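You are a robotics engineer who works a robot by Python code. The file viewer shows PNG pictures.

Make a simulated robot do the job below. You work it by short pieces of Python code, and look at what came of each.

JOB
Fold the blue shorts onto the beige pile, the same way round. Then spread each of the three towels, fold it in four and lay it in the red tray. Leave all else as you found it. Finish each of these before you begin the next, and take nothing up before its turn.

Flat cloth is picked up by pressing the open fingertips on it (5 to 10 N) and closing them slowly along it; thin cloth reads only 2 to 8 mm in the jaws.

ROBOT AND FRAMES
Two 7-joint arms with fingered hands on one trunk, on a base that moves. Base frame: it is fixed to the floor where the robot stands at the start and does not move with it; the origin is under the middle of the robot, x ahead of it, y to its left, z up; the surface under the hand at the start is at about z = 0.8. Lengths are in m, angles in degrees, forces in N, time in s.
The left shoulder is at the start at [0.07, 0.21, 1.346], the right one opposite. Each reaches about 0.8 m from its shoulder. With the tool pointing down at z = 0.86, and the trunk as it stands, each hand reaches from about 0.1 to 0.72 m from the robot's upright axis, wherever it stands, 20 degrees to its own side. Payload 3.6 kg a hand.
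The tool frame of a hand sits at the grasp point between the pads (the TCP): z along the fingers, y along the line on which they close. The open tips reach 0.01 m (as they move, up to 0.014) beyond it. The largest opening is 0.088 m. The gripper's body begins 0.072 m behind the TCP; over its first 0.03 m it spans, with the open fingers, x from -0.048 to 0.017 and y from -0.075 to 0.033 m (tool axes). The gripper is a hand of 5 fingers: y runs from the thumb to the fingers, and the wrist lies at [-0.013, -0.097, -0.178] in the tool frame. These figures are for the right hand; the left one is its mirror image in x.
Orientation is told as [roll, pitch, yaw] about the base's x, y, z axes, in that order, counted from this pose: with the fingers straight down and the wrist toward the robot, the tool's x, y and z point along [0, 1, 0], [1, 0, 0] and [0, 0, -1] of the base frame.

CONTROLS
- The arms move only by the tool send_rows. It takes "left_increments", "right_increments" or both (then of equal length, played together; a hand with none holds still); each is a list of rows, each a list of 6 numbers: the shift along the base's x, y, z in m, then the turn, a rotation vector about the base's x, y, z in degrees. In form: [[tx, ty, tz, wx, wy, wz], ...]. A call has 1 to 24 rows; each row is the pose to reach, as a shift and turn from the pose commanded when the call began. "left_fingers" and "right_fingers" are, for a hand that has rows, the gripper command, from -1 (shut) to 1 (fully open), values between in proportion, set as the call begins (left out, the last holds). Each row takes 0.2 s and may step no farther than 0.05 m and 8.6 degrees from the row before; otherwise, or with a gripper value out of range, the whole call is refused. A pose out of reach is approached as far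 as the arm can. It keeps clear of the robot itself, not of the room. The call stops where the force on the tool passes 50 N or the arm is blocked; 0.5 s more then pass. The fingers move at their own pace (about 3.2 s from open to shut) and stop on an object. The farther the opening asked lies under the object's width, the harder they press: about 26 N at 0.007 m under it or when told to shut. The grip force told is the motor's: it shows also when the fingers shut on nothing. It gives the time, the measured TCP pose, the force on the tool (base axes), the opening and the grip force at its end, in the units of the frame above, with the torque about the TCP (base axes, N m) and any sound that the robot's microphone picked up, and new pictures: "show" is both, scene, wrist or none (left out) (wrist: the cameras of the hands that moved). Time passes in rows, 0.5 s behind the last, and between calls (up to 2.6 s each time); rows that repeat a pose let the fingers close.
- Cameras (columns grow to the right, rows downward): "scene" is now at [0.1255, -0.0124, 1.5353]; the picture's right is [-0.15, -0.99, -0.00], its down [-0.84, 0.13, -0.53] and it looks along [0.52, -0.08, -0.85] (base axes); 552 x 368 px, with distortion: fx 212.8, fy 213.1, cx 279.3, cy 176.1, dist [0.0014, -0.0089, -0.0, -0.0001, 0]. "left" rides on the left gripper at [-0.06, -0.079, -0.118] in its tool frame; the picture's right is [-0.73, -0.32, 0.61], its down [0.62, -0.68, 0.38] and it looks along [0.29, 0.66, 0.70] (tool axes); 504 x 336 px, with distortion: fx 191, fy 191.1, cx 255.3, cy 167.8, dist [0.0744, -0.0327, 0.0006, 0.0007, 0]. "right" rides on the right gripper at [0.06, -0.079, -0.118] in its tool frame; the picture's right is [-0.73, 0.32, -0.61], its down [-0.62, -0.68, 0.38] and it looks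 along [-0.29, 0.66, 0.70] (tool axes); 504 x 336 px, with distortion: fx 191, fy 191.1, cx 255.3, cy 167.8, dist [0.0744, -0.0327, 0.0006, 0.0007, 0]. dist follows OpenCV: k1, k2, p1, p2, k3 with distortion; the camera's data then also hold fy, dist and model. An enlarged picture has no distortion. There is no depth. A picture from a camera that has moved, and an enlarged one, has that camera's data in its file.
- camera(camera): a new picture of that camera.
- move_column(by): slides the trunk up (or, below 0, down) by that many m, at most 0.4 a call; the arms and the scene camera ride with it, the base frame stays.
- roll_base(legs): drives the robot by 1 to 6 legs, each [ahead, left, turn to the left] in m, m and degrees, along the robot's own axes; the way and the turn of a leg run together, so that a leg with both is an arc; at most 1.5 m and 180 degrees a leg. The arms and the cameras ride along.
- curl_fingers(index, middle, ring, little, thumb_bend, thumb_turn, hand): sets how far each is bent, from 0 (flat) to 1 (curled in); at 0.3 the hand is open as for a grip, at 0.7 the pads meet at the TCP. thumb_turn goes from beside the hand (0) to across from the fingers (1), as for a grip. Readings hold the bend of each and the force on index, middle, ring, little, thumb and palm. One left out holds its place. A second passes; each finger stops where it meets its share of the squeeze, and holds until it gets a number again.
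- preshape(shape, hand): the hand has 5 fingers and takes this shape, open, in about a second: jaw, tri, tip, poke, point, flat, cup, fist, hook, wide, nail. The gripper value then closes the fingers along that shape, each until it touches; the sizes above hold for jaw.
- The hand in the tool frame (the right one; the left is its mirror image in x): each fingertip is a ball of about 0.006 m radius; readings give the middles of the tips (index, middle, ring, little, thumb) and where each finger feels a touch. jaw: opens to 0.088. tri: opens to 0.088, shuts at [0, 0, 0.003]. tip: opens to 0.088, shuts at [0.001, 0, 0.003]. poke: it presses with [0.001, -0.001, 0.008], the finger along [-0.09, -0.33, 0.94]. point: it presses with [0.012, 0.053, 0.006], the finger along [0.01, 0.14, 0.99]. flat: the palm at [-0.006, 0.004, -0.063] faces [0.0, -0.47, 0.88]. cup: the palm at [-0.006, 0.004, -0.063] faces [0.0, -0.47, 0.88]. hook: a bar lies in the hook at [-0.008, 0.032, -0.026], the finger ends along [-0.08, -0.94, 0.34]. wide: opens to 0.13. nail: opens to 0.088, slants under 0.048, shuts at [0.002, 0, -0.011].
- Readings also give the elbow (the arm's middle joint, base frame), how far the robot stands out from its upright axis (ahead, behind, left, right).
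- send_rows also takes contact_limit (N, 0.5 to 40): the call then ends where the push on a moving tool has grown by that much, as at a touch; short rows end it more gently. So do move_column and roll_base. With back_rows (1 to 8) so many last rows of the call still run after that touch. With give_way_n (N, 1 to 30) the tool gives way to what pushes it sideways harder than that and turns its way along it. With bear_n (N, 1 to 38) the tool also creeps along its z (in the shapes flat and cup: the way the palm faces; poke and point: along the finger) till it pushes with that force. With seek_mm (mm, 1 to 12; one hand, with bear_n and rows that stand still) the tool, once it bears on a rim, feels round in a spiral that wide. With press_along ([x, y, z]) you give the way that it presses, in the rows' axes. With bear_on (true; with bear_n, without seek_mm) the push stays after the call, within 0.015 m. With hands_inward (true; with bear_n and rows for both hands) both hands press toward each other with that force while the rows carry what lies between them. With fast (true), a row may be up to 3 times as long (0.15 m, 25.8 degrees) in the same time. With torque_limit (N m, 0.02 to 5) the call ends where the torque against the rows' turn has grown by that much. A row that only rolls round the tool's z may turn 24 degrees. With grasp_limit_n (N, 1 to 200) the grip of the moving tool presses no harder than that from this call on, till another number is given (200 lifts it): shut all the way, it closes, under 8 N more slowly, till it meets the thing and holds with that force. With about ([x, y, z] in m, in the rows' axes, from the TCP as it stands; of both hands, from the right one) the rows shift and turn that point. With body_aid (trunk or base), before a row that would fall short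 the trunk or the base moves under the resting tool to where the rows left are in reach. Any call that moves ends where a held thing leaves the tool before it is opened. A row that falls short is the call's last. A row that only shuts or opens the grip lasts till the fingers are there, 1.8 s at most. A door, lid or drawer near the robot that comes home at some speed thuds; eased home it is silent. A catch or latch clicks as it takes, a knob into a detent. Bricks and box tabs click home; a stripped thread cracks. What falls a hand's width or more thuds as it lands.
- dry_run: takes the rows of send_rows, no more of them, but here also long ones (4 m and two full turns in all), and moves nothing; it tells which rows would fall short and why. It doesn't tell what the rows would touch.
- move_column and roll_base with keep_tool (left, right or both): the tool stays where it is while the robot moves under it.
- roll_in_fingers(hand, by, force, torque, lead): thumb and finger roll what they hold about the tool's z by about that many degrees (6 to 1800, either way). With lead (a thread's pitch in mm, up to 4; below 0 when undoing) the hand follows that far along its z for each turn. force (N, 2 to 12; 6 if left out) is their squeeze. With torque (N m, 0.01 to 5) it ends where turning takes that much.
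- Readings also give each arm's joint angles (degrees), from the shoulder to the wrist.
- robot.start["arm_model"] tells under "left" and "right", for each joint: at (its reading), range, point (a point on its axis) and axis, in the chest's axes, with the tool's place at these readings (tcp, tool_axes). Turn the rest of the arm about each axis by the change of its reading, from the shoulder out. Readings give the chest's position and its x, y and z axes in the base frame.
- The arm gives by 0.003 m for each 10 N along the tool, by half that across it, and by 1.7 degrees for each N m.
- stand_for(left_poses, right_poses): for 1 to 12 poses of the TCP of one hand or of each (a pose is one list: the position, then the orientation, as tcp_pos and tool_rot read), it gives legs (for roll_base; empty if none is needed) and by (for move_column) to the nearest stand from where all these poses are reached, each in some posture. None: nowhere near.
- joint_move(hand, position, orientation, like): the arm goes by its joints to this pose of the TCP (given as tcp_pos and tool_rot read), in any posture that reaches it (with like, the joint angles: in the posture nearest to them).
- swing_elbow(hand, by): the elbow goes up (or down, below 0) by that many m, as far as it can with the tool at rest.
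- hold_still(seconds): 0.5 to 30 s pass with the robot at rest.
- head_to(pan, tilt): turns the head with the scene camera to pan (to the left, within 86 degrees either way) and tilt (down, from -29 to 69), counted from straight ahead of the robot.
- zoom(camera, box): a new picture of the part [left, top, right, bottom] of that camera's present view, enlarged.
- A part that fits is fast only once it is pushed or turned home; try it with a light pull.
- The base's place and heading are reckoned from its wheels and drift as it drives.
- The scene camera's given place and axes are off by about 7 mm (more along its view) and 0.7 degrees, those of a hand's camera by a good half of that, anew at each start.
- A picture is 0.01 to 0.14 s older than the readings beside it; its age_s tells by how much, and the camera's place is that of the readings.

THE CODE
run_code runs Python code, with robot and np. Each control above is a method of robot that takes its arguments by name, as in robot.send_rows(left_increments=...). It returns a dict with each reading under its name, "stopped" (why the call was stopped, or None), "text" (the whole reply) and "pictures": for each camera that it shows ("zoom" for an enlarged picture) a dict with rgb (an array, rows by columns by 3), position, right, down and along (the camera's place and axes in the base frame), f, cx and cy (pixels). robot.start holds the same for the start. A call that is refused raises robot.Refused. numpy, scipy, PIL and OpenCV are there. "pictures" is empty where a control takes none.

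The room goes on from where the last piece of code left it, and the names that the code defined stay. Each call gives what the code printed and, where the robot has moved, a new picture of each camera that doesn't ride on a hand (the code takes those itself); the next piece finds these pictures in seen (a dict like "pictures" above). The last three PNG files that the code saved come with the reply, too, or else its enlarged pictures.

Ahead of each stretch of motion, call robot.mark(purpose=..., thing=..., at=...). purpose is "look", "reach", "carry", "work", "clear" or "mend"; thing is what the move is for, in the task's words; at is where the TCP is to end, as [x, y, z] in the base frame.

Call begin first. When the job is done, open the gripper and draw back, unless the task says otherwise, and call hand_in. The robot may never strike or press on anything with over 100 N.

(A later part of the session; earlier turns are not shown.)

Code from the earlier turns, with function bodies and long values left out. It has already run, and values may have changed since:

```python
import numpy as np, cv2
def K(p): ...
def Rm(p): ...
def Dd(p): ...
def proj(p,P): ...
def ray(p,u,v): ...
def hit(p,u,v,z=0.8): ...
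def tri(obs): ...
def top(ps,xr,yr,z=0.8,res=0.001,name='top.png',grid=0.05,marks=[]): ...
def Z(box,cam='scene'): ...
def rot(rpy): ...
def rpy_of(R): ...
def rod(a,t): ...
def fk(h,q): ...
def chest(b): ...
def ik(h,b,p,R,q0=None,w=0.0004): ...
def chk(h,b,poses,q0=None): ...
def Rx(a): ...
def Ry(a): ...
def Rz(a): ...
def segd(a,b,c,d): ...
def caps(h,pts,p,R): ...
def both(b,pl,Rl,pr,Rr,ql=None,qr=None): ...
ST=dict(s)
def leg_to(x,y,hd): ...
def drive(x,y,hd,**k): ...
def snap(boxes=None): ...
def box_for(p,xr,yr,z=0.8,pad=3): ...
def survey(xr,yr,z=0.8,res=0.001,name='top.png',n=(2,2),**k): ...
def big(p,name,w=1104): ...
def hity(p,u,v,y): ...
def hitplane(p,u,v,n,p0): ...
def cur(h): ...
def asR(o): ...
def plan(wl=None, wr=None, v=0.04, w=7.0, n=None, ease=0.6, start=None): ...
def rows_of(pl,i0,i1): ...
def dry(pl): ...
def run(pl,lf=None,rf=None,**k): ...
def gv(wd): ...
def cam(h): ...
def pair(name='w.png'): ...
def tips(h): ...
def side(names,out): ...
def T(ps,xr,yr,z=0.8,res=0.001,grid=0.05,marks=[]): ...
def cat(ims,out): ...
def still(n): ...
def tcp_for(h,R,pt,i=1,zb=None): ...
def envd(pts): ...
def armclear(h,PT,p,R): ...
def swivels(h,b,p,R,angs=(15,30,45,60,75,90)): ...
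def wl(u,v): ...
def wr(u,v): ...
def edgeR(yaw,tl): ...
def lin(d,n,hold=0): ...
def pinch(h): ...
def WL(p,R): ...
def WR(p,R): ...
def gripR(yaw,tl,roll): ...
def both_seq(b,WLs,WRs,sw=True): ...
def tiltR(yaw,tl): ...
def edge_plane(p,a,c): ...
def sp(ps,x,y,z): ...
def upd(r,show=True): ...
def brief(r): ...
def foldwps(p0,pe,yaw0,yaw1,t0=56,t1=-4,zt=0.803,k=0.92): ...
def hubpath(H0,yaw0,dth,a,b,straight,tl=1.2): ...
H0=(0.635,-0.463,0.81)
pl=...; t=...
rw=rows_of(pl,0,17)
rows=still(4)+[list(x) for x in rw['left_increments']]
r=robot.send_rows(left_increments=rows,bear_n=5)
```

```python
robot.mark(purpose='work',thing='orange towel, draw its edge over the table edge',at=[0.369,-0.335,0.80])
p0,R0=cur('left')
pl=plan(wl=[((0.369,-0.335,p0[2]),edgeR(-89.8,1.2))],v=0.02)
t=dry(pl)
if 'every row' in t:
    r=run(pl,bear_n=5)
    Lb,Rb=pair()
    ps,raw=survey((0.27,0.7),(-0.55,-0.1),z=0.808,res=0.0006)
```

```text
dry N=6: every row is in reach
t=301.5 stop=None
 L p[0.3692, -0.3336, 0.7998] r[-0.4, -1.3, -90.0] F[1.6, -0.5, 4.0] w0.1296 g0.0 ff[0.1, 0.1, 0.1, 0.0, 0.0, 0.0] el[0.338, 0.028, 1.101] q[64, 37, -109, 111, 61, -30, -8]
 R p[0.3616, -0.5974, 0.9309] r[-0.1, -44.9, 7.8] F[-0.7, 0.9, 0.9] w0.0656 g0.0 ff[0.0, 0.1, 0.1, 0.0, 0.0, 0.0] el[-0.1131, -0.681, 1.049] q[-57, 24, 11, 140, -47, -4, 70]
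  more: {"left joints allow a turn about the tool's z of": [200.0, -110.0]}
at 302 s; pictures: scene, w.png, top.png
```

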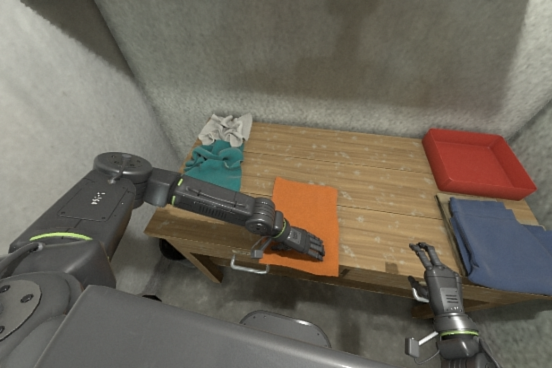

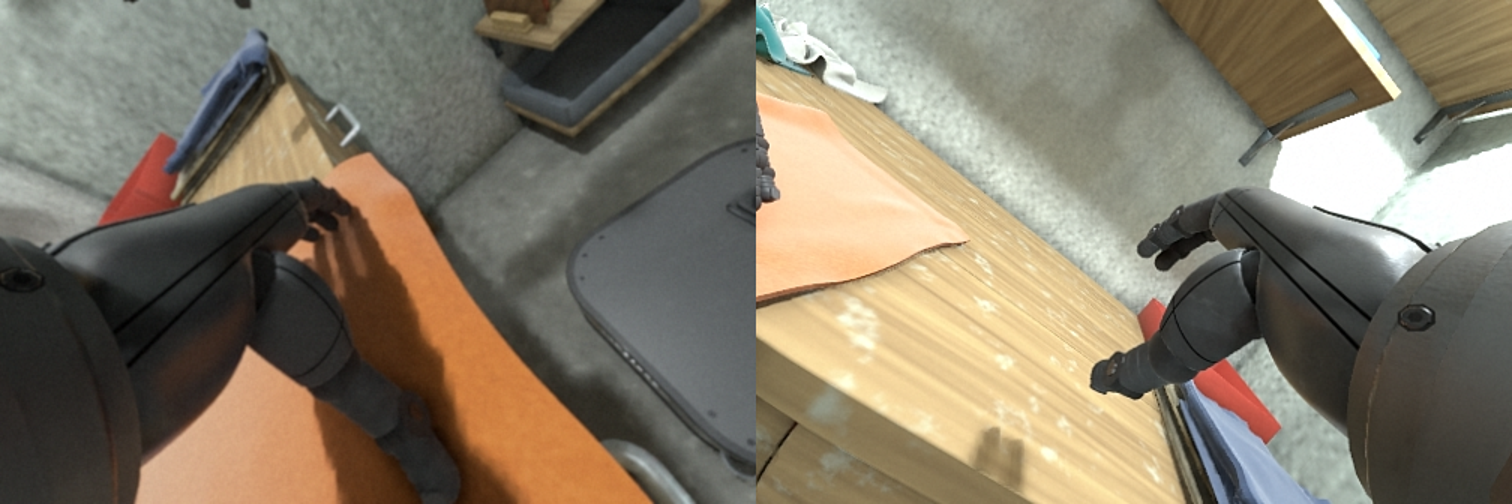

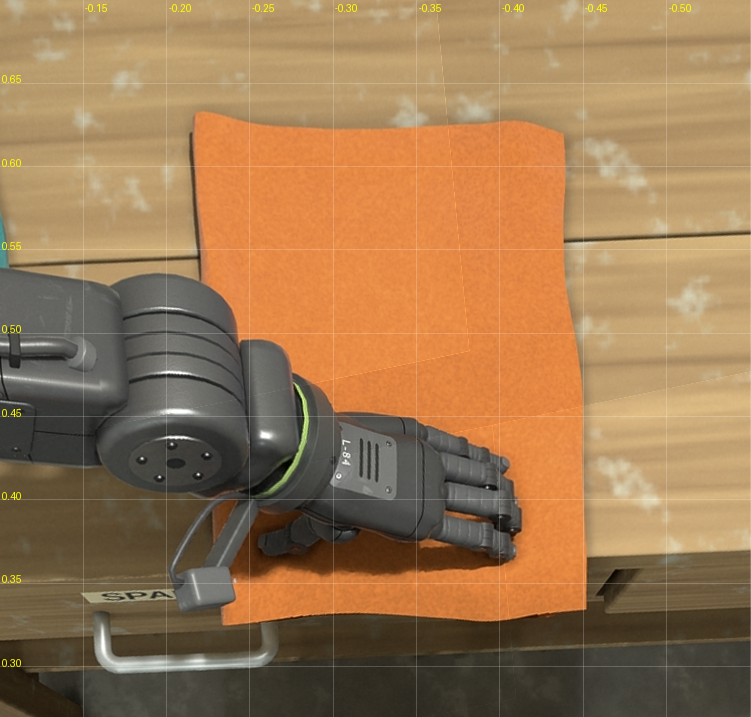

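```python
robot.mark(purpose='reach',thing='orange towel, near corners for the second fold',at=[0.354,-0.257,0.803])
RgL=edgeR(-10,56); RgR=edgeR(10,56)
pl=plan(wl=[((0.366,-0.33,0.835),edgeR(-84,3)),((0.33,-0.29,0.875),edgeR(-48,28)),((0.305,-0.255,0.85),edgeR(-18,50)),((0.305,-0.250,0.808),RgL)],
        wr=[((0.345,-0.585,0.915),edgeR(8,47)),((0.315,-0.53,0.87),edgeR(9,52)),((0.305,-0.46,0.83),edgeR(10,56)),((0.312,-0.423,0.806),RgR)],v=0.04)
t=dry(pl)
both_seq((0.033,-0.342,0,1.226),[(np.array([0.366,-0.33,0.835]),edgeR(-84,3)),(np.array([0.33,-0.29,0.875]),edgeR(-48,28)),(np.array([0.305,-0.255,0.85]),edgeR(-18,50)),(np.array([0.305,-0.25,0.808]),RgL),(np.array([0.354,-0.257,0.803]),RgL),(np.array([0.47,-0.25,0.92]),edgeR(-10,20)),(np.array([0.6,-0.245,0.84]),edgeR(-10,-15))],
 [(np.array([0.345,-0.585,0.915]),edgeR(8,47)),(np.array([0.315,-0.53,0.87]),edgeR(9,52)),(np.array([0.305,-0.46,0.83]),RgR),(np.array([0.312,-0.423,0.806]),RgR),(np.array([0.362,-0.415,0.803]),RgR),(np.array([0.47,-0.41,0.92]),edgeR(10,20)),(np.array([0.6,-0.405,0.84]),edgeR(10,-15))],sw=False)
```

```text
dry N=16: every row is in reach
L 0.000 0.0 [  62   42 -104  119   54  -34    2] [0.32 0.05 1.1 ] | R 0.000 0.0 [-57  12  11 137 -49   7  64] [-0.13 -0.62  1.04] clear 0.192
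L 0.000 0.0 [-15  51 -43 138  -2 -27  27] [0.07 0.09 1.02] | R 0.000 0.0 [-57  -8   8 126 -46  29  45] [-0.13 -0.52  1.04] clear 0.171
L 0.000 0.0 [-54   9 -15 122  -7  19  -1] [-0.13 -0.1   1.02] | R 0.000 0.0 [-54 -19   5 113 -45  42  30] [-0.11 -0.46  1.03] clear 0.117
L 0.000 0.0 [-50   0 -12 106  -5  36  -5] [-0.11 -0.14  1.01] | R 0.000 0.0 [-51 -21   2 105 -42  43  22] [-0.1  -0.45  1.02] clear 0.060
L 0.000 0.0 [-42  -2 -12 104  -5  30  -5] [-0.08 -0.15  0.98] | R 0.000 0.0 [-43 -21   1 103 -44  37  23] [-0.07 -0.45  1.  ] clear 0.045
L 0.000 0.0 [-15 -13 -11 134  -7 -64 -11] [ 0.06 -0.21  0.93] | R 0.000 0.0 [-15 -17 -15 132 -13 -62 -10] [ 0.05 -0.46  0.94] clear 0.038
L 0.011 3.3 [ 27 -21  10  79 -18 -79 -15] [ 0.26 -0.24  0.98] | R 0.009 2.7 [ 27 -21   3  76 -18 -79  -8] [ 0.26 -0.45  0.99] clear 0.014
at 302 s; pictures: scene
```

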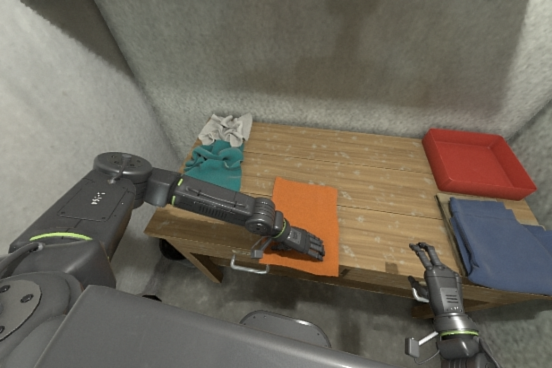

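```python
r=run(pl,rf=gv(0.052))
r=robot.preshape(shape='tri',hand='left'); upd(r)
Lb,Rb=pair()
ps,raw=survey((0.27,0.7),(-0.55,-0.1),z=0.808,res=0.0006)
```

```text
t=306.2 stop=None
 L p[0.3061, -0.251, 0.805] r[0.6, -56.1, -10.3] F[1.7, 0.4, -0.5] w0.1300 g0.1 ff[0.0, 0.1, 0.0, 0.0, 0.1, 0.0] el[0.0, 0.018, 0.979] q[-27, 33, -54, 105, -116, -59, 123]
 R p[0.312, -0.4233, 0.8053] r[-0.3, -56.1, 10.5] F[-1.2, 1.6, 1.1] w0.0524 g0.1 ff[0.0, 0.1, 0.0, 0.1, 0.0, 0.1] el[-0.108, -0.516, 1.006] q[-49, -6, -10, 105, -15, 36, 1]
  more: {"left joints allow a turn about the tool's z of": [140.0, -130.0], "right joints allow a turn about the tool's z of": [0.0, -170.0]}
t=307.1 stop=None
 L p[0.3061, -0.2509, 0.805] r[0.6, -56.1, -10.2] F[1.5, 0.4, -0.3] w0.0848 g0.1 ff[0.0, 0.0, 0.0, 0.0, 0.1, 0.1] el[0.0, 0.018, 0.979] q[-27, 33, -54, 105, -116, -59, 123]
 R p[0.3121, -0.4232, 0.8054] r[-0.3, -56.1, 10.5] F[-1.0, 1.8, 1.6] w0.0524 g0.1 ff[0.0, 0.0, 0.0, 0.1, 0.0, 0.0] el[-0.108, -0.516, 1.006] q[-49, -6, -10, 105, -15, 36, 1]
at 307 s; pictures: scene, w.png, top.png
```

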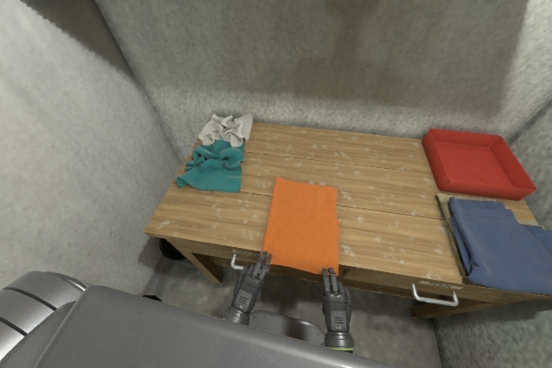

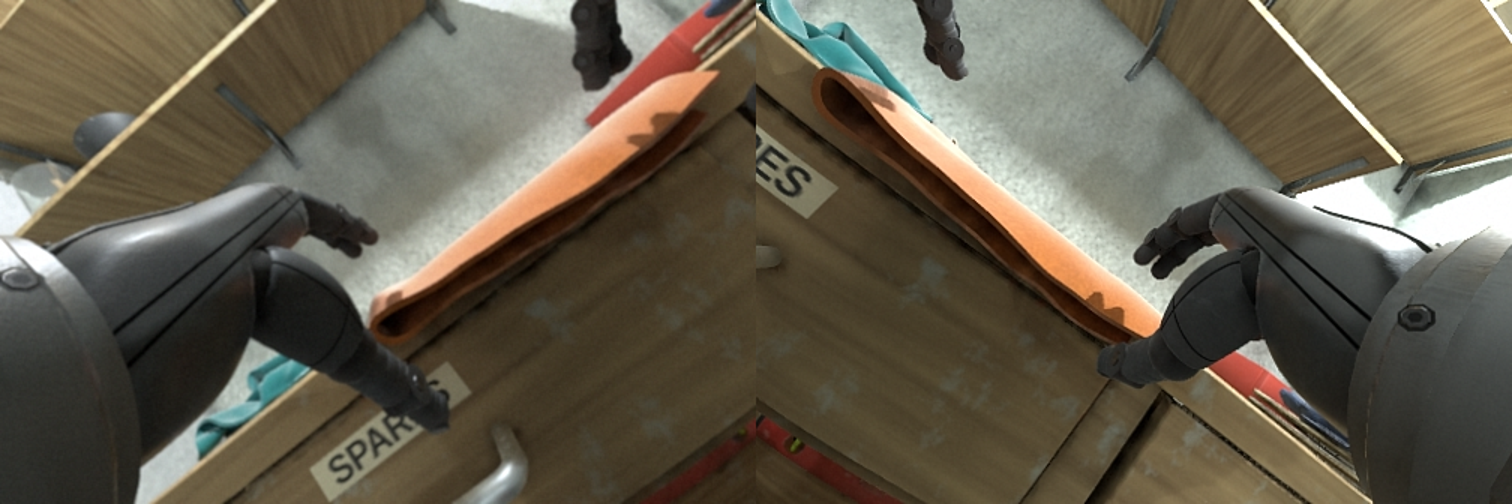

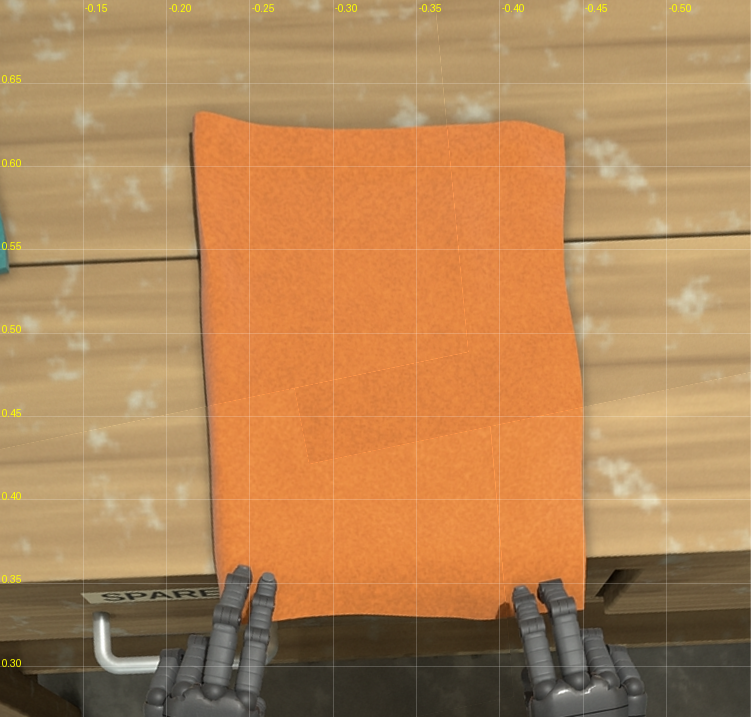

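```python
ex=np.array([1,0,0.])
for nm,p,(u,v) in [('L low corner',Lb,(700,116)),('L up corner',Lb,(718,72)),('L low mid',Lb,(560,238)),('L crease bottom',Lb,(390,343)),('L crease top',Lb,(385,292)),('R low',Rb,(1100-756,342)),('R low2',Rb,(1125-756,343)),('R crease bottom',Rb,(822-756,118)),('R crease top',Rb,(828-756,68))]:
    print(nm,[np.round(hitplane(p,u/1.5,v/1.5,ex,np.array([x,0,0])),4).tolist() for x in (0.322,0.332)])
print(np.round(tri([wl(373,322),wr(815,88)]),4) if False else '')
print(tips('left')); print(tips('right'))
```

```text
L low corner [[0.322, -0.4246, 0.7861], [0.332, -0.433, 0.785]]
L up corner [[0.322, -0.4448, 0.7971], [0.332, -0.4544, 0.7966]]
L low mid [[0.322, -0.3414, 0.7791], [0.332, -0.3447, 0.7776]]
L crease bottom [[0.322, -0.2348, 0.7884], [0.332, -0.2318, 0.7874]]
L crease top [[0.322, -0.2506, 0.813], [0.332, -0.2485, 0.8135]]
R low [[0.322, -0.4221, 0.7794], [0.332, -0.4242, 0.7777]]
R low2 [[0.322, -0.4336, 0.7868], [0.332, -0.4363, 0.7857]]
R crease bottom [[0.322, -0.2545, 0.7858], [0.332, -0.246, 0.7846]]
R crease top [[0.322, -0.2402, 0.8053], [0.332, -0.2308, 0.8053]]

[[ 0.3326 -0.2629  0.8446]
 [ 0.3379 -0.2494  0.8457]
 [ 0.2709 -0.2225  0.8243]
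 [ 0.2705 -0.2138  0.8247]
 [ 0.2781 -0.2472  0.7617]]
[[ 0.3311 -0.4115  0.8293]
 [ 0.3337 -0.4267  0.8307]
 [ 0.2752 -0.4505  0.8271]
 [ 0.2713 -0.4612  0.8293]
 [ 0.2964 -0.4267  0.776 ]]
at 307 s; pictures: none, as the robot has not moved
```

```python
pl=plan(wl=[((0.325,-0.254,0.802),RgL),((0.355,-0.26,0.802),RgL)],wr=[((0.327,-0.415,0.797),RgR),((0.363,-0.409,0.798),RgR)],n=5)
t=dry(pl)
if 'every row' in t:
    r=run(pl,lf=gv(0.062),rf=gv(0.062))
    rowsL=[];rowsR=[]
    for i in range(1,13):
        f=min(1,max(0,(i-1)/10)); g=min(1,i/9)
        rowsL.append([-0.017*f,0.003*f,0.014*g,0,0,0]); rowsR.append([-0.017*f,-0.003*f,0.015*g,0,0,0])
    r=robot.send_rows(left_increments=rowsL,right_increments=rowsR,left_fingers=-1,right_fingers=-1); upd(r)
    Lb,Rb=pair()
    ps,raw=survey((0.27,0.7),(-0.55,-0.1),z=0.808,res=0.0006)
```

```text
dry N=5: every row is in reach
t=308.8 stop=None
 L p[0.3555, -0.2602, 0.802] r[-0.5, -55.8, -9.9] F[2.1, 0.7, -1.2] w0.0616 g0.0 ff[0.0, 0.1, 0.0, 0.0, 0.0, 0.1] el[0.023, 0.005, 0.963] q[-21, 31, -52, 104, -112, -53, 122]
 R p[0.3632, -0.409, 0.7983] r[0.5, -56.1, 9.3] F[-2.0, 1.2, 1.6] w0.0624 g0.1 ff[0.1, 0.1, 0.0, 0.0, 0.0, 0.0] el[-0.07, -0.531, 0.972] q[-40, -2, -16, 101, 0, 30, -11]
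  more: {"left joints allow a turn about the tool's z of": [150.0, -110.0], "right joints allow a turn about the tool's z of": [10.0, -210.0]}
t=311.7 stop=None
 L p[0.3384, -0.2573, 0.8158] r[-0.5, -55.8, -9.8] F[2.2, -0.1, -0.8] w0.0000 g26.2 ff[0.0, 0.0, 0.1, 0.1, 0.1, 0.0] el[0.012, 0.015, 0.972] q[-24, 32, -52, 108, -112, -54, 120]
 R p[0.3467, -0.4119, 0.8136] r[0.5, -56.1, 9.2] F[0.1, 2.4, 1.6] w0.0000 g25.7 ff[0.0, 0.0, 0.0, 0.0, 0.1, 0.0] el[-0.086, -0.542, 0.984] q[-43, 0, -17, 106, 4, 30, -15]
  more: {"left joints allow a turn about the tool's z of": [140.0, -120.0], "right joints allow a turn about the tool's z of": [10.0, -170.0]}
at 312 s; pictures: scene, w.png, top.png
```

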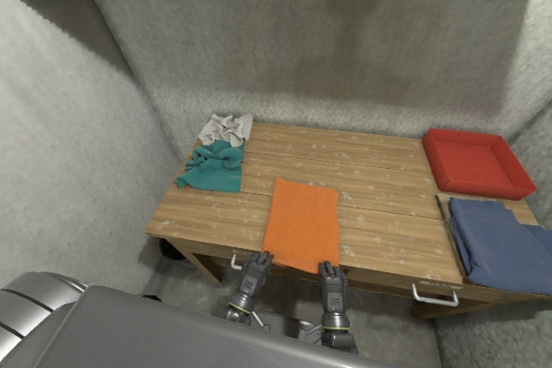

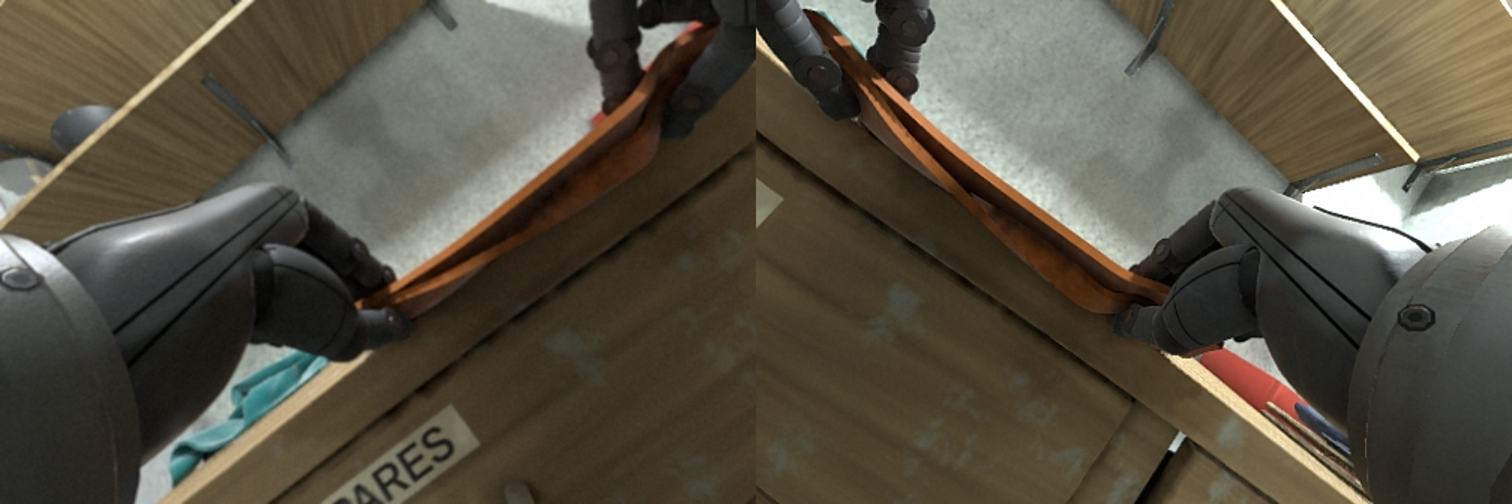

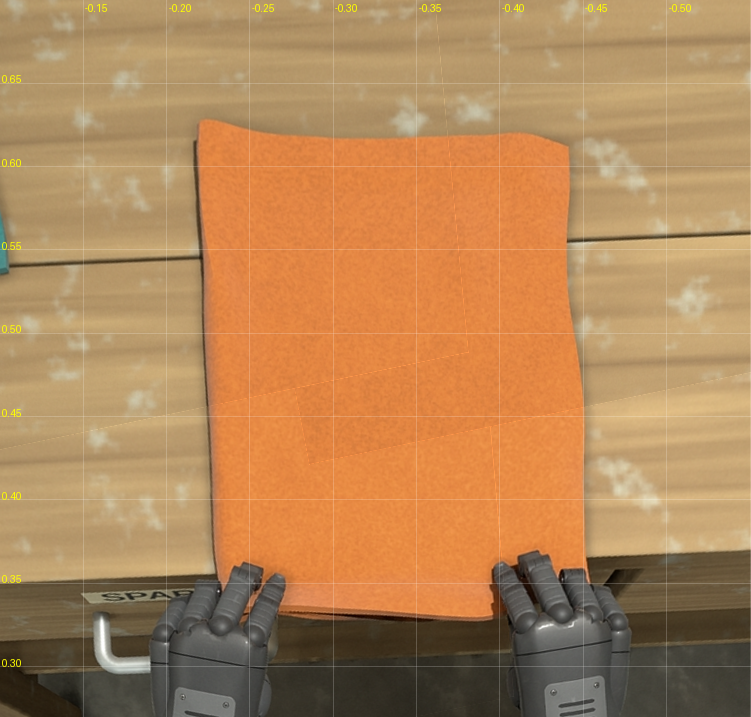

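```python
a=Z([370,0,504,125],'left'); big(a,'z.png',1000)
b_=Z([180,160,300,245],'right'); big(b_,'zr.png',1000)
```

```text
at 312 s; pictures: z.png, zr.png
```

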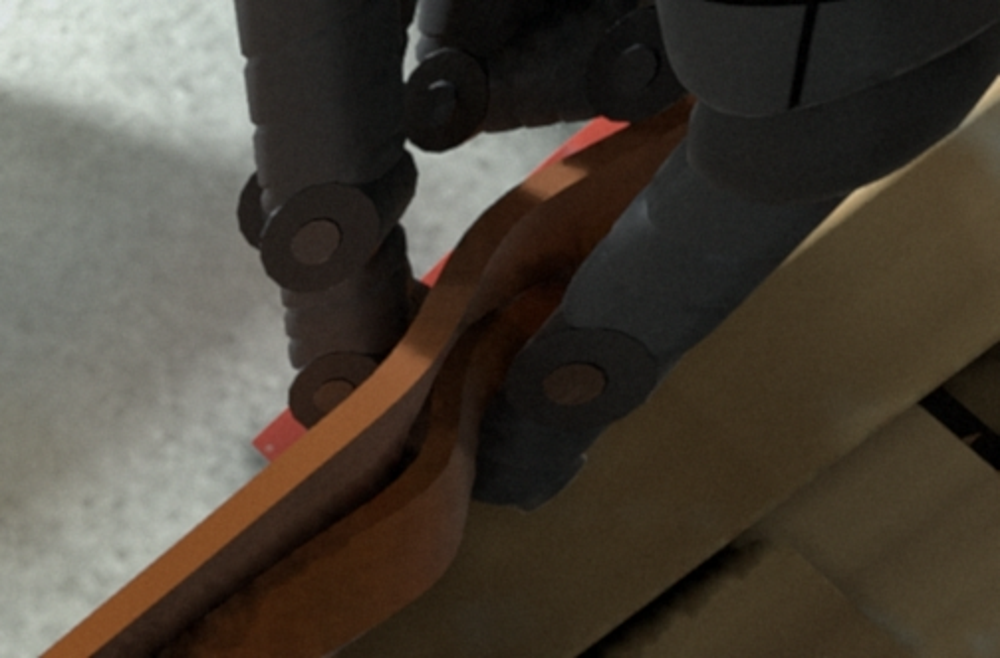

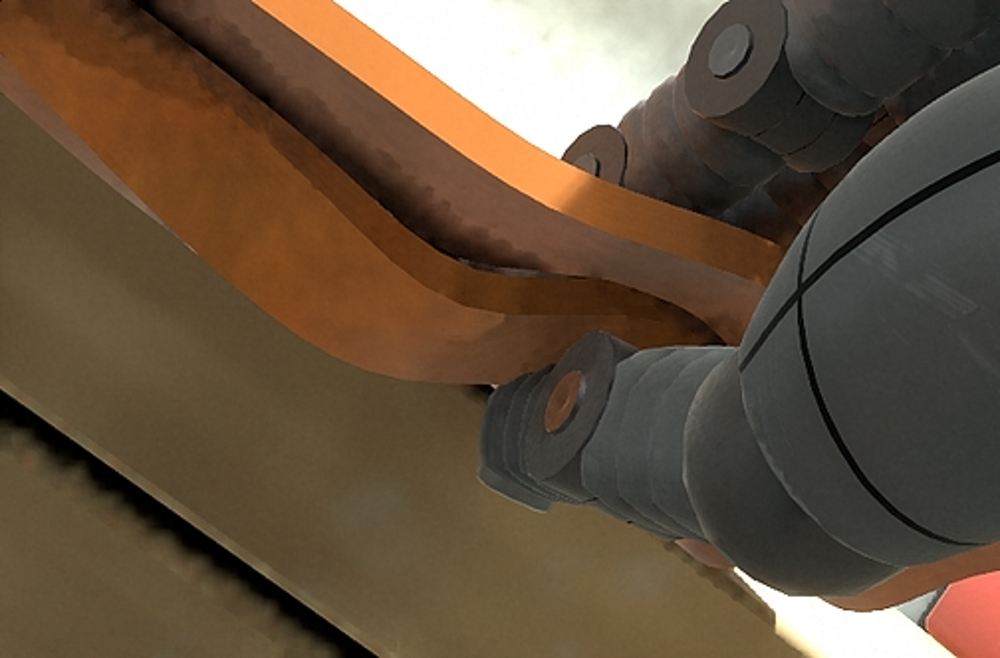

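```python
pL,RL=cur('left'); pR,RR=cur('right')
def fold2(p0,pe,yaw0,yaw1,roll1,t0=56,t1=-8,zt=0.812,k=0.9):
    p0=np.array(p0);pe=np.array(pe)
    D=np.linalg.norm(pe[:2]-p0[:2]); W=[]
    for f,hf,tl in [(0.12,0.27,t0-10),(0.3,0.62,t0-26),(0.5,0.95,t0-42),(0.7,0.68,t1+9),(0.88,0.36,t1+3)]:
        xy=p0[:2]+(pe[:2]-p0[:2])*f
        W.append((np.array([xy[0],xy[1],zt+hf*k*D/2+0.012*f]),Rx(roll1*min(1,2*f))@edgeR(yaw0+(yaw1-yaw0)*f,tl)))
    W.append((pe,Rx(roll1)@edgeR(yaw1,t1)))
    return W
WLs=fold2(pL,(0.59,-0.245,0.842),-10,-12,-8); WRs=fold2(pR,(0.59,-0.401,0.838),9,12,8)
for a,b in zip(WLs,WRs): print(np.round(a[0],3),np.round(b[0],3))
pl=plan(wl=WLs,wr=WRs,v=0.025)
_=dry(pl)
both_seq((0.033,-0.342,0,1.226),[(pL,RL)]+WLs,[(pR,RR)]+WRs,sw=False)
```

```text
[ 0.369 -0.256  0.844] [ 0.376 -0.411  0.843]
[ 0.414 -0.254  0.886] [ 0.42  -0.409  0.884]
[ 0.464 -0.251  0.926] [ 0.468 -0.406  0.922]
[ 0.515 -0.249  0.897] [ 0.517 -0.404  0.895]
[ 0.56  -0.246  0.863] [ 0.561 -0.402  0.862]
[ 0.59  -0.245  0.842] [ 0.59  -0.401  0.838]
dry N=15: every row is in reach
L 0.000 0.0 [ -24   33  -52  108 -112  -54  121] [0.01 0.01 0.97] | R 0.000 0.0 [-43  -1 -17 105   4  30 -15] [-0.09 -0.54  0.98] clear 0.042
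L 0.000 0.0 [-23  36 -48 121 -87 -45 100] [0.02 0.03 0.98] | R 0.000 0.0 [-44  -5 -16 119   4   6 -16] [-0.09 -0.52  0.99] clear 0.042
L 0.000 0.0 [ -4  42 -52 134 -38 -57  71] [0.1  0.06 0.98] | R 0.000 0.0 [-35 -14 -14 132  -1 -33 -15] [-0.04 -0.47  0.97] clear 0.049
L 0.000 0.0 [ 17  42 -47 135   4 -71  58] [0.19 0.06 1.  ] | R 0.000 0.0 [-13 -21 -10 132  -6 -71 -12] [ 0.07 -0.44  0.94] clear 0.060
L 0.000 0.0 [ 28  37 -47 118  24 -73  48] [0.24 0.03 1.01] | R 0.005 2.4 [  2 -21  -5 116  -7 -79 -11] [ 0.15 -0.44  0.94] clear 0.059
L 0.000 0.0 [ 33  31 -48 101  31 -69  39] [0.27 0.01 1.01] | R 0.004 1.6 [ 13 -21   1  99  -7 -79 -12] [ 0.2  -0.45  0.95] clear 0.058
L 0.000 0.0 [ 37  27 -49  89  35 -66  33] [ 0.29 -0.01  1.01] | R 0.000 0.0 [ 21 -19   3  86  -6 -78 -11] [ 0.24 -0.46  0.97] clear 0.057
at 312 s; pictures: scene
```

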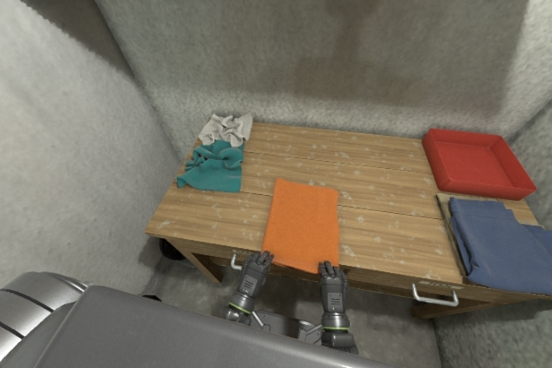

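```python
robot.mark(purpose='work',thing='orange towel, second fold',at=[0.59,-0.401,0.838])
pl=plan(wl=WLs[:5],wr=WRs[:5],v=0.025)
t=dry(pl)
if 'every row' in t:
    r=run(pl)
    Lb,Rb=pair()
    ps,raw=survey((0.35,0.75),(-0.55,-0.1),z=0.808,res=0.0006)
```

```text
dry N=13: every row is in reach
t=315.2 stop=None
 L p[0.5605, -0.2485, 0.8657] r[-7.8, 3.1, -12.5] F[0.0, -3.5, -0.4] w0.0000 g25.8 ff[0.0, 0.0, 0.0, 0.1, 0.0, 0.0] el[0.263, -0.004, 0.994] q[30, 28, -42, 103, 28, -72, 36]
 R p[0.5612, -0.4026, 0.8619] r[7.7, 3.2, 12.3] F[-1.0, 3.3, -1.1] w0.0000 g26.0 ff[0.0, 0.0, 0.1, 0.1, 0.1, 0.1] el[0.264, -0.642, 0.979] q[29, 20, -41, 100, 23, -75, 34]
  more: {"left joints allow a turn about the tool's z of": [110.0, -20.0], "right joints allow a turn about the tool's z of": [10.0, -110.0]}
at 315 s; pictures: scene, w.png, top.png
```

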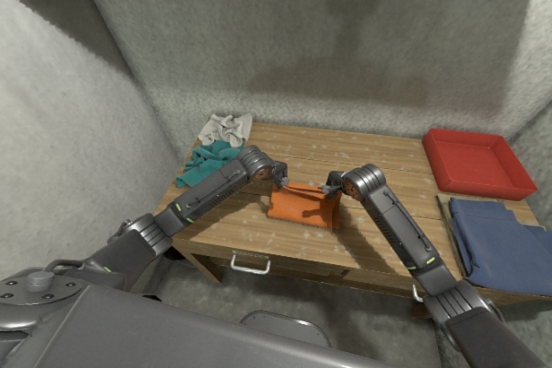

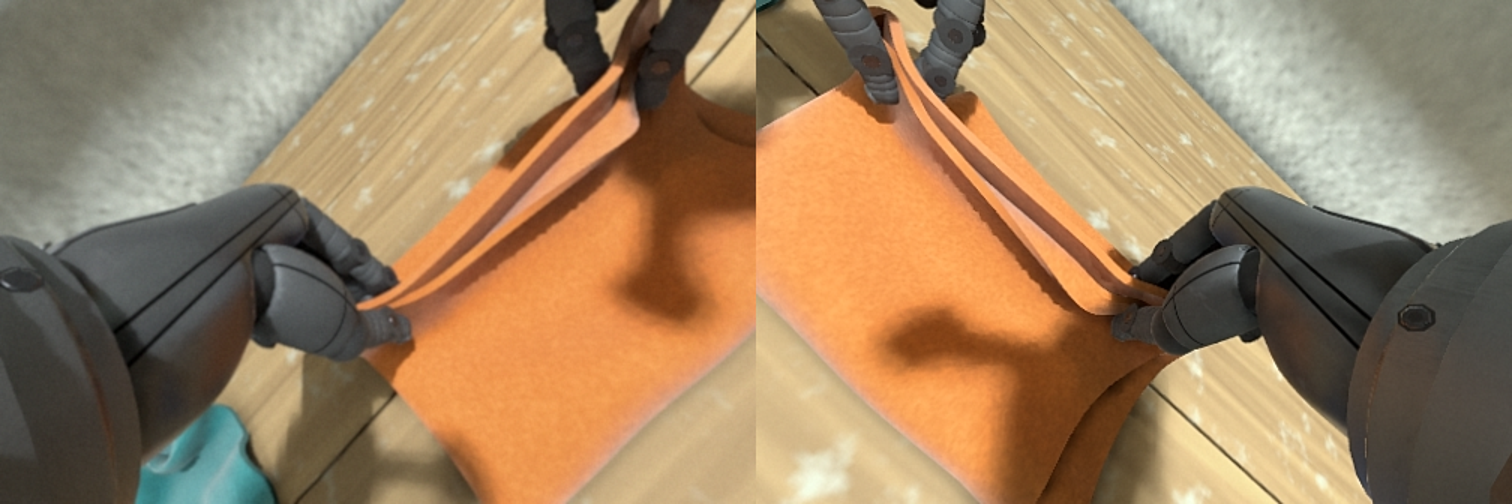

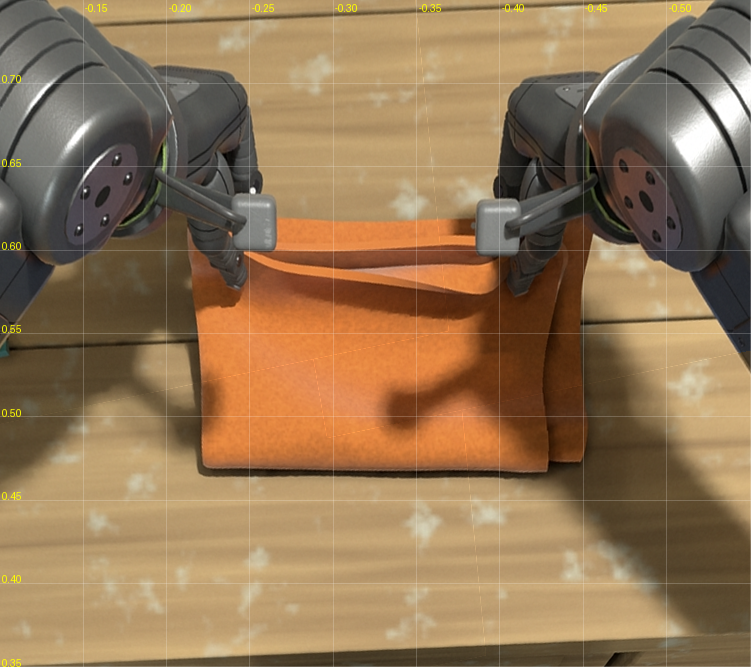

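```python
pl=plan(wl=[((0.59,-0.248,0.843),Rx(-8)@edgeR(-12,-8))],wr=[((0.59,-0.400,0.839),Rx(8)@edgeR(12,-8))],n=3)
t=dry(pl)
if 'every row' in t:
    r=run(pl)
    robot.mark(purpose='clear',thing='orange towel, let go of the second fold',at=[0.63,-0.40,0.875])
    pl=plan(wl=[((0.602,-0.249,0.842),Rx(-8)@edgeR(-12,-7)),((0.632,-0.25,0.840),Rx(-8)@edgeR(-12,0))],wr=[((0.602,-0.399,0.838),Rx(8)@edgeR(12,-7)),((0.632,-0.398,0.836),Rx(8)@edgeR(12,0))],n=8,ease=0.3)
    t=dry(pl)
    if 'every row' in t:
        r=run(pl,lf=gv(0.028),rf=gv(0.028))
        Lb,Rb=pair()
        ps,raw=survey((0.35,0.75),(-0.55,-0.1),z=0.82,res=0.0006)
```

```text
dry N=3: every row is in reach
t=316.5 stop=None
 L p[0.5897, -0.2473, 0.8415] r[-7.9, 6.2, -12.7] F[-0.3, -2.4, -0.4] w0.0000 g26.3 ff[0.0, 0.0, 0.0, 0.0, 0.0, 0.0] el[0.283, -0.024, 0.999] q[34, 24, -43, 90, 31, -69, 31]
 R p[0.59, -0.4, 0.8386] r[7.9, 6.6, 13.2] F[-0.8, 2.6, -0.4] w0.0000 g26.4 ff[0.0, 0.1, 0.0, 0.0, 0.0, 0.0] el[0.286, -0.623, 0.988] q[33, 17, -42, 87, 26, -72, 29]
  more: {"left joints allow a turn about the tool's z of": [90.0, -20.0], "right joints allow a turn about the tool's z of": [20.0, -90.0]}
dry N=8: every row is in reach
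t=319.5 stop=None
 L p[0.6312, -0.249, 0.8402] r[-7.7, -1.7, -11.9] F[0.2, -0.4, -0.3] w0.0288 g0.1 ff[0.0, 0.0, 0.0, 0.0, 0.1, 0.0] el[0.29, -0.035, 0.999] q[34, 22, -42, 84, 27, -59, 29]
 R p[0.6309, -0.3976, 0.8355] r[7.9, -1.6, 11.8] F[-0.8, 0.7, -0.3] w0.0296 g0.0 ff[0.0, 0.0, 0.1, 0.0, 0.0, 0.0] el[0.291, -0.613, 0.989] q[34, 15, -41, 81, 22, -61, 28]
  more: {"left joints allow a turn about the tool's z of": [90.0, -40.0], "right joints allow a turn about the tool's z of": [40.0, -80.0]}
at 319 s; pictures: scene, w.png, top.png
```

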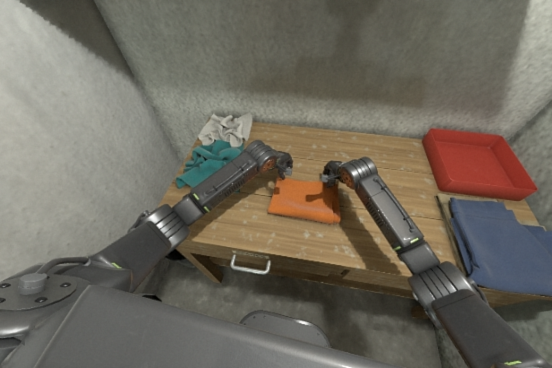

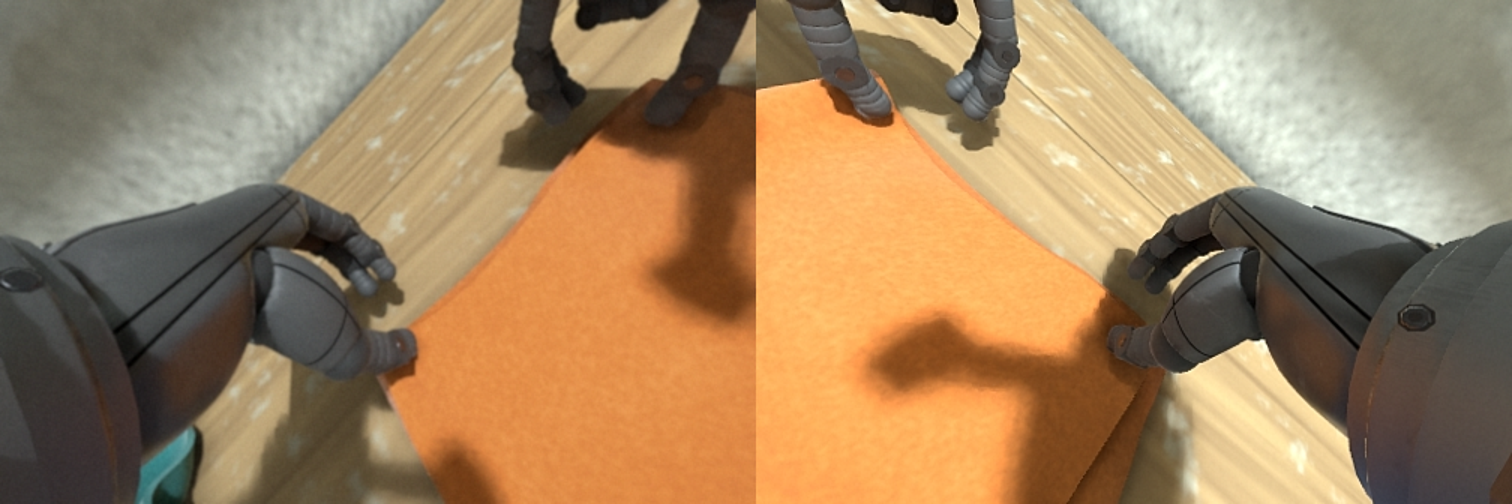

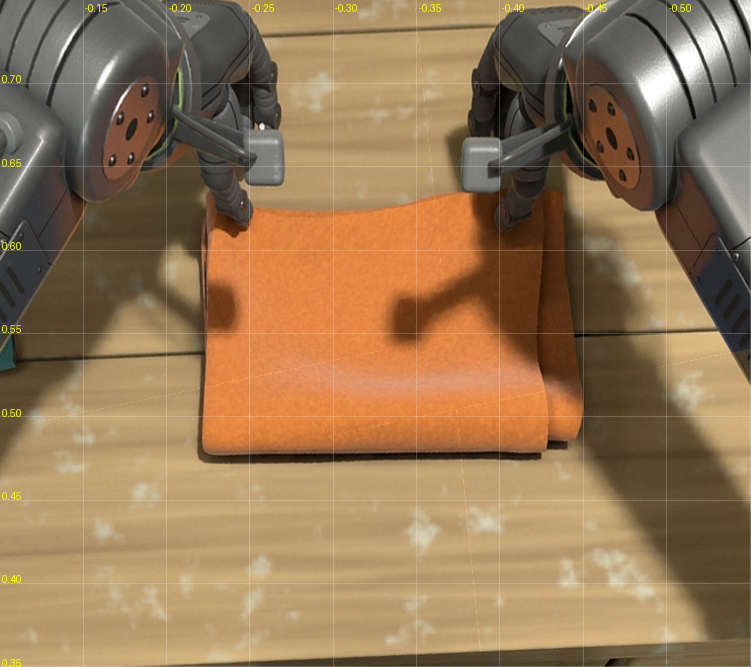

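```python
robot.mark(purpose='reach',thing='folded orange towel, middle of the crease',at=[0.49,-0.342,0.815])
pl=plan(wl=[((0.628,-0.245,0.875),Rx(-6)@edgeR(-12,3)),((0.55,-0.15,0.95),edgeR(-12,18)),((0.42,-0.08,0.98),edgeR(-10,30))],
        wr=[((0.628,-0.398,0.872),Rx(6)@edgeR(10,3)),((0.54,-0.365,0.89),edgeR(4,8)),((0.492,-0.343,0.862),edgeR(0,10))],v=0.04)
t=dry(pl)
if 'every row' in t:
    r=run(pl,lf=gv(0.04),rf=gv(0.046))
    Lb,Rb=pair()
    ps,raw=survey((0.35,0.75),(-0.55,-0.1),z=0.82,res=0.0006)
```

```text
dry N=10: left hand would fall short: row 9, 10 (row 9: joint 4 at its end (1 is at the shoulder); short by 0.015 m and 1.0 degrees; the last pose is in reach with the trunk moved by 0.05 m; with body_aid the robot looks for a place from which the rows are in reach)
at 319 s; pictures: scene
```

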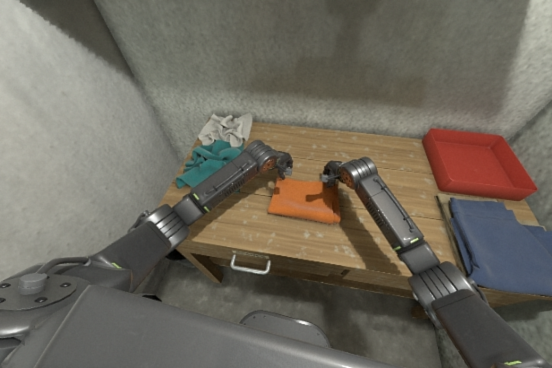

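```python
pl=plan(wl=[((0.628,-0.245,0.875),Rx(-6)@edgeR(-12,3)),((0.56,-0.16,0.935),edgeR(-12,18)),((0.46,-0.10,0.945),edgeR(-8,32))],
        wr=[((0.628,-0.398,0.872),Rx(6)@edgeR(10,3)),((0.54,-0.365,0.89),edgeR(4,8)),((0.492,-0.343,0.862),edgeR(0,10))],v=0.04)
t=dry(pl)
if 'every row' in t:
    r=run(pl,lf=gv(0.04),rf=gv(0.046))
    Lb,Rb=pair()
    ps,raw=survey((0.35,0.75),(-0.55,-0.1),z=0.82,res=0.0006)
```

```text
dry N=9: every row is in reach
t=321.9 stop=None
 L p[0.4598, -0.0991, 0.945] r[0.2, -31.6, -8.3] F[0.9, 0.1, -0.1] w0.0392 g0.1 ff[0.0, 0.0, 0.0, 0.1, 0.0, 0.0] el[0.058, 0.121, 1.056] q[-25, 56, -8, 139, -10, -42, 59]
 R p[0.4918, -0.3424, 0.8623] r[0.2, -10.2, 0.1] F[0.0, 0.5, 0.6] w0.0452 g0.1 ff[0.0, 0.0, 0.0, 0.0, 0.0, 0.0] el[0.149, -0.531, 0.922] q[4, -1, -39, 112, -26, -77, 36]
  more: {"left joints allow a turn about the tool's z of": [40.0, -70.0], "right joints allow a turn about the tool's z of": [10.0, -250.0]}
at 322 s; pictures: scene, w.png, top.png
```

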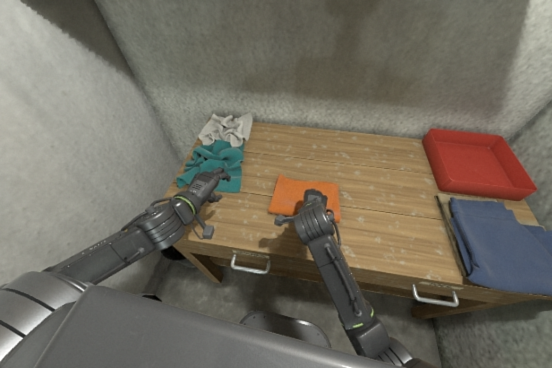

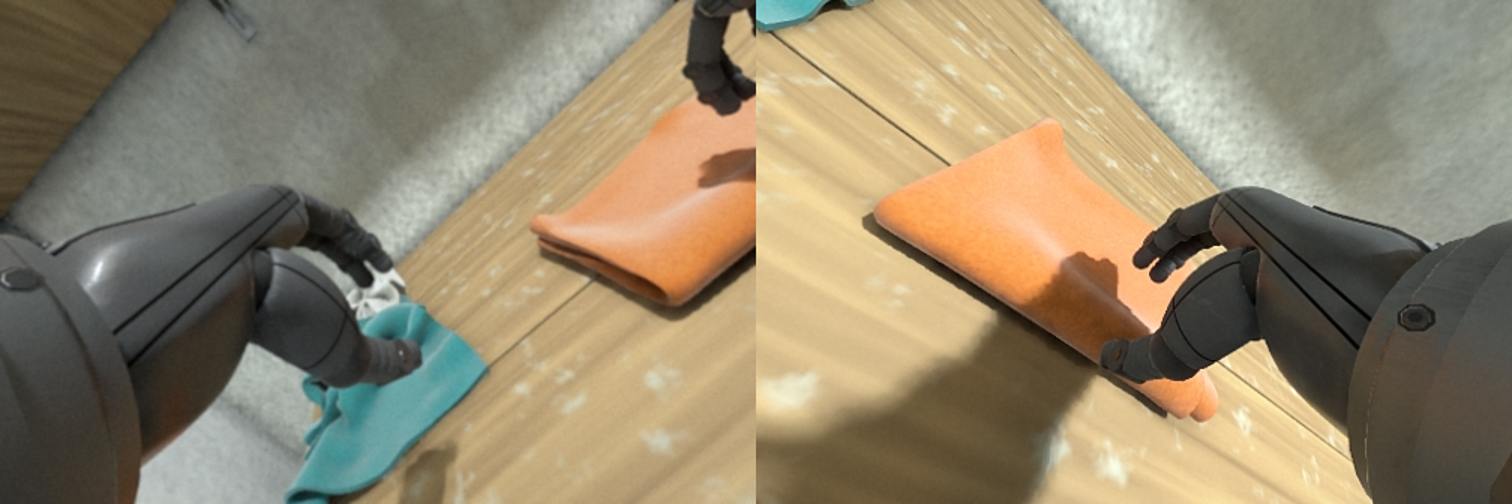

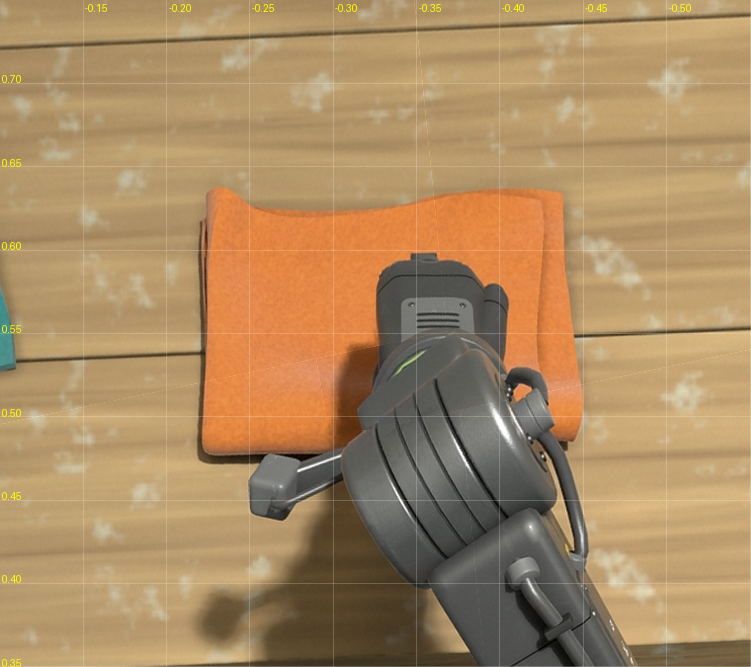

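```python
pl=plan(wr=[((0.488,-0.342,0.819),edgeR(0,9))],n=3)
t=dry(pl)
if 'every row' in t:
    r=run(pl)
    r=robot.send_rows(right_increments=still(3),bear_n=5); upd(r)
    print(np.round(tips('right'),4))
    r=robot.send_rows(right_increments=still(9),right_fingers=-1,bear_n=4); upd(r)
    Lb,Rb=pair()
    a=Z([255,165,365,235]); big(a,'z.png',1104)
```

```text
dry N=3: every row is in reach
t=322.9 stop=None
 L p[0.4591, -0.0985, 0.9448] r[0.2, -31.6, -8.2] F[1.0, 0.1, -0.6] w0.0392 g0.2 ff[0.0, 0.1, 0.1, 0.0, 0.1, 0.0] el[0.058, 0.121, 1.056] q[-26, 56, -8, 139, -10, -41, 59]
 R p[0.4881, -0.342, 0.82] r[-0.2, -9.2, 0.1] F[-0.8, 0.5, 1.9] w0.0452 g0.0 ff[0.0, 0.1, 0.1, 0.1, 0.0, 0.0] el[0.139, -0.534, 0.9209] q[2, 0, -39, 106, -27, -71, 39]
  more: {"right joints allow a turn about the tool's z of": [10.0, -250.0]}
t=323.7 stop=None
 L p[0.459, -0.0984, 0.9448] r[0.2, -31.6, -8.2] F[1.1, 0.1, -0.4] w0.0392 g0.0 ff[0.0, 0.1, 0.0, 0.0, 0.0, 0.1] el[0.058, 0.121, 1.056] q[-26, 56, -8, 139, -10, -41, 59]
 R p[0.4879, -0.3424, 0.8189] r[-0.2, -9.3, 0.1] F[-1.0, 0.3, 3.0] w0.0452 g0.1 ff[0.0, 0.0, 0.0, 0.0, 0.1, 0.0] el[0.139, -0.535, 0.921] q[2, 0, -39, 106, -27, -71, 39]
  more: {'left_mean force': [1.1, 0.14, -0.45], 'right_mean force': [-0.93, 0.28, 2.34], "right joints allow a turn about the tool's z of": [10.0, -250.0]}
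[[ 0.5167 -0.3352  0.8207]
 [ 0.5174 -0.3488  0.8189]
 [ 0.4747 -0.3631  0.8636]
 [ 0.4725 -0.3734  0.8693]
 [ 0.4589 -0.3434  0.8126]]
t=327.6 stop=None
 L p[0.4591, -0.0983, 0.9448] r[0.2, -31.6, -8.2] F[1.0, 0.3, -0.3] w0.0392 g0.2 ff[0.0, 0.1, 0.1, 0.0, 0.0, 0.0] el[0.058, 0.121, 1.056] q[-26, 56, -8, 139, -10, -41, 59]
 R p[0.4881, -0.3416, 0.8233] r[-0.1, -9.4, 0.1] F[1.2, 1.0, 4.9] w0.0012 g26.0 ff[0.1, 0.0, 0.0, 0.1, 0.0, 0.0] el[0.139, -0.534, 0.921] q[2, 0, -39, 106, -27, -71, 39]
  more: {'left_mean force': [1.07, 0.17, -0.38], 'right_mean force': [1.34, 0.17, 6.04], "right joints allow a turn about the tool's z of": [10.0, -250.0]}
at 328 s; pictures: scene, w.png, z.png
```

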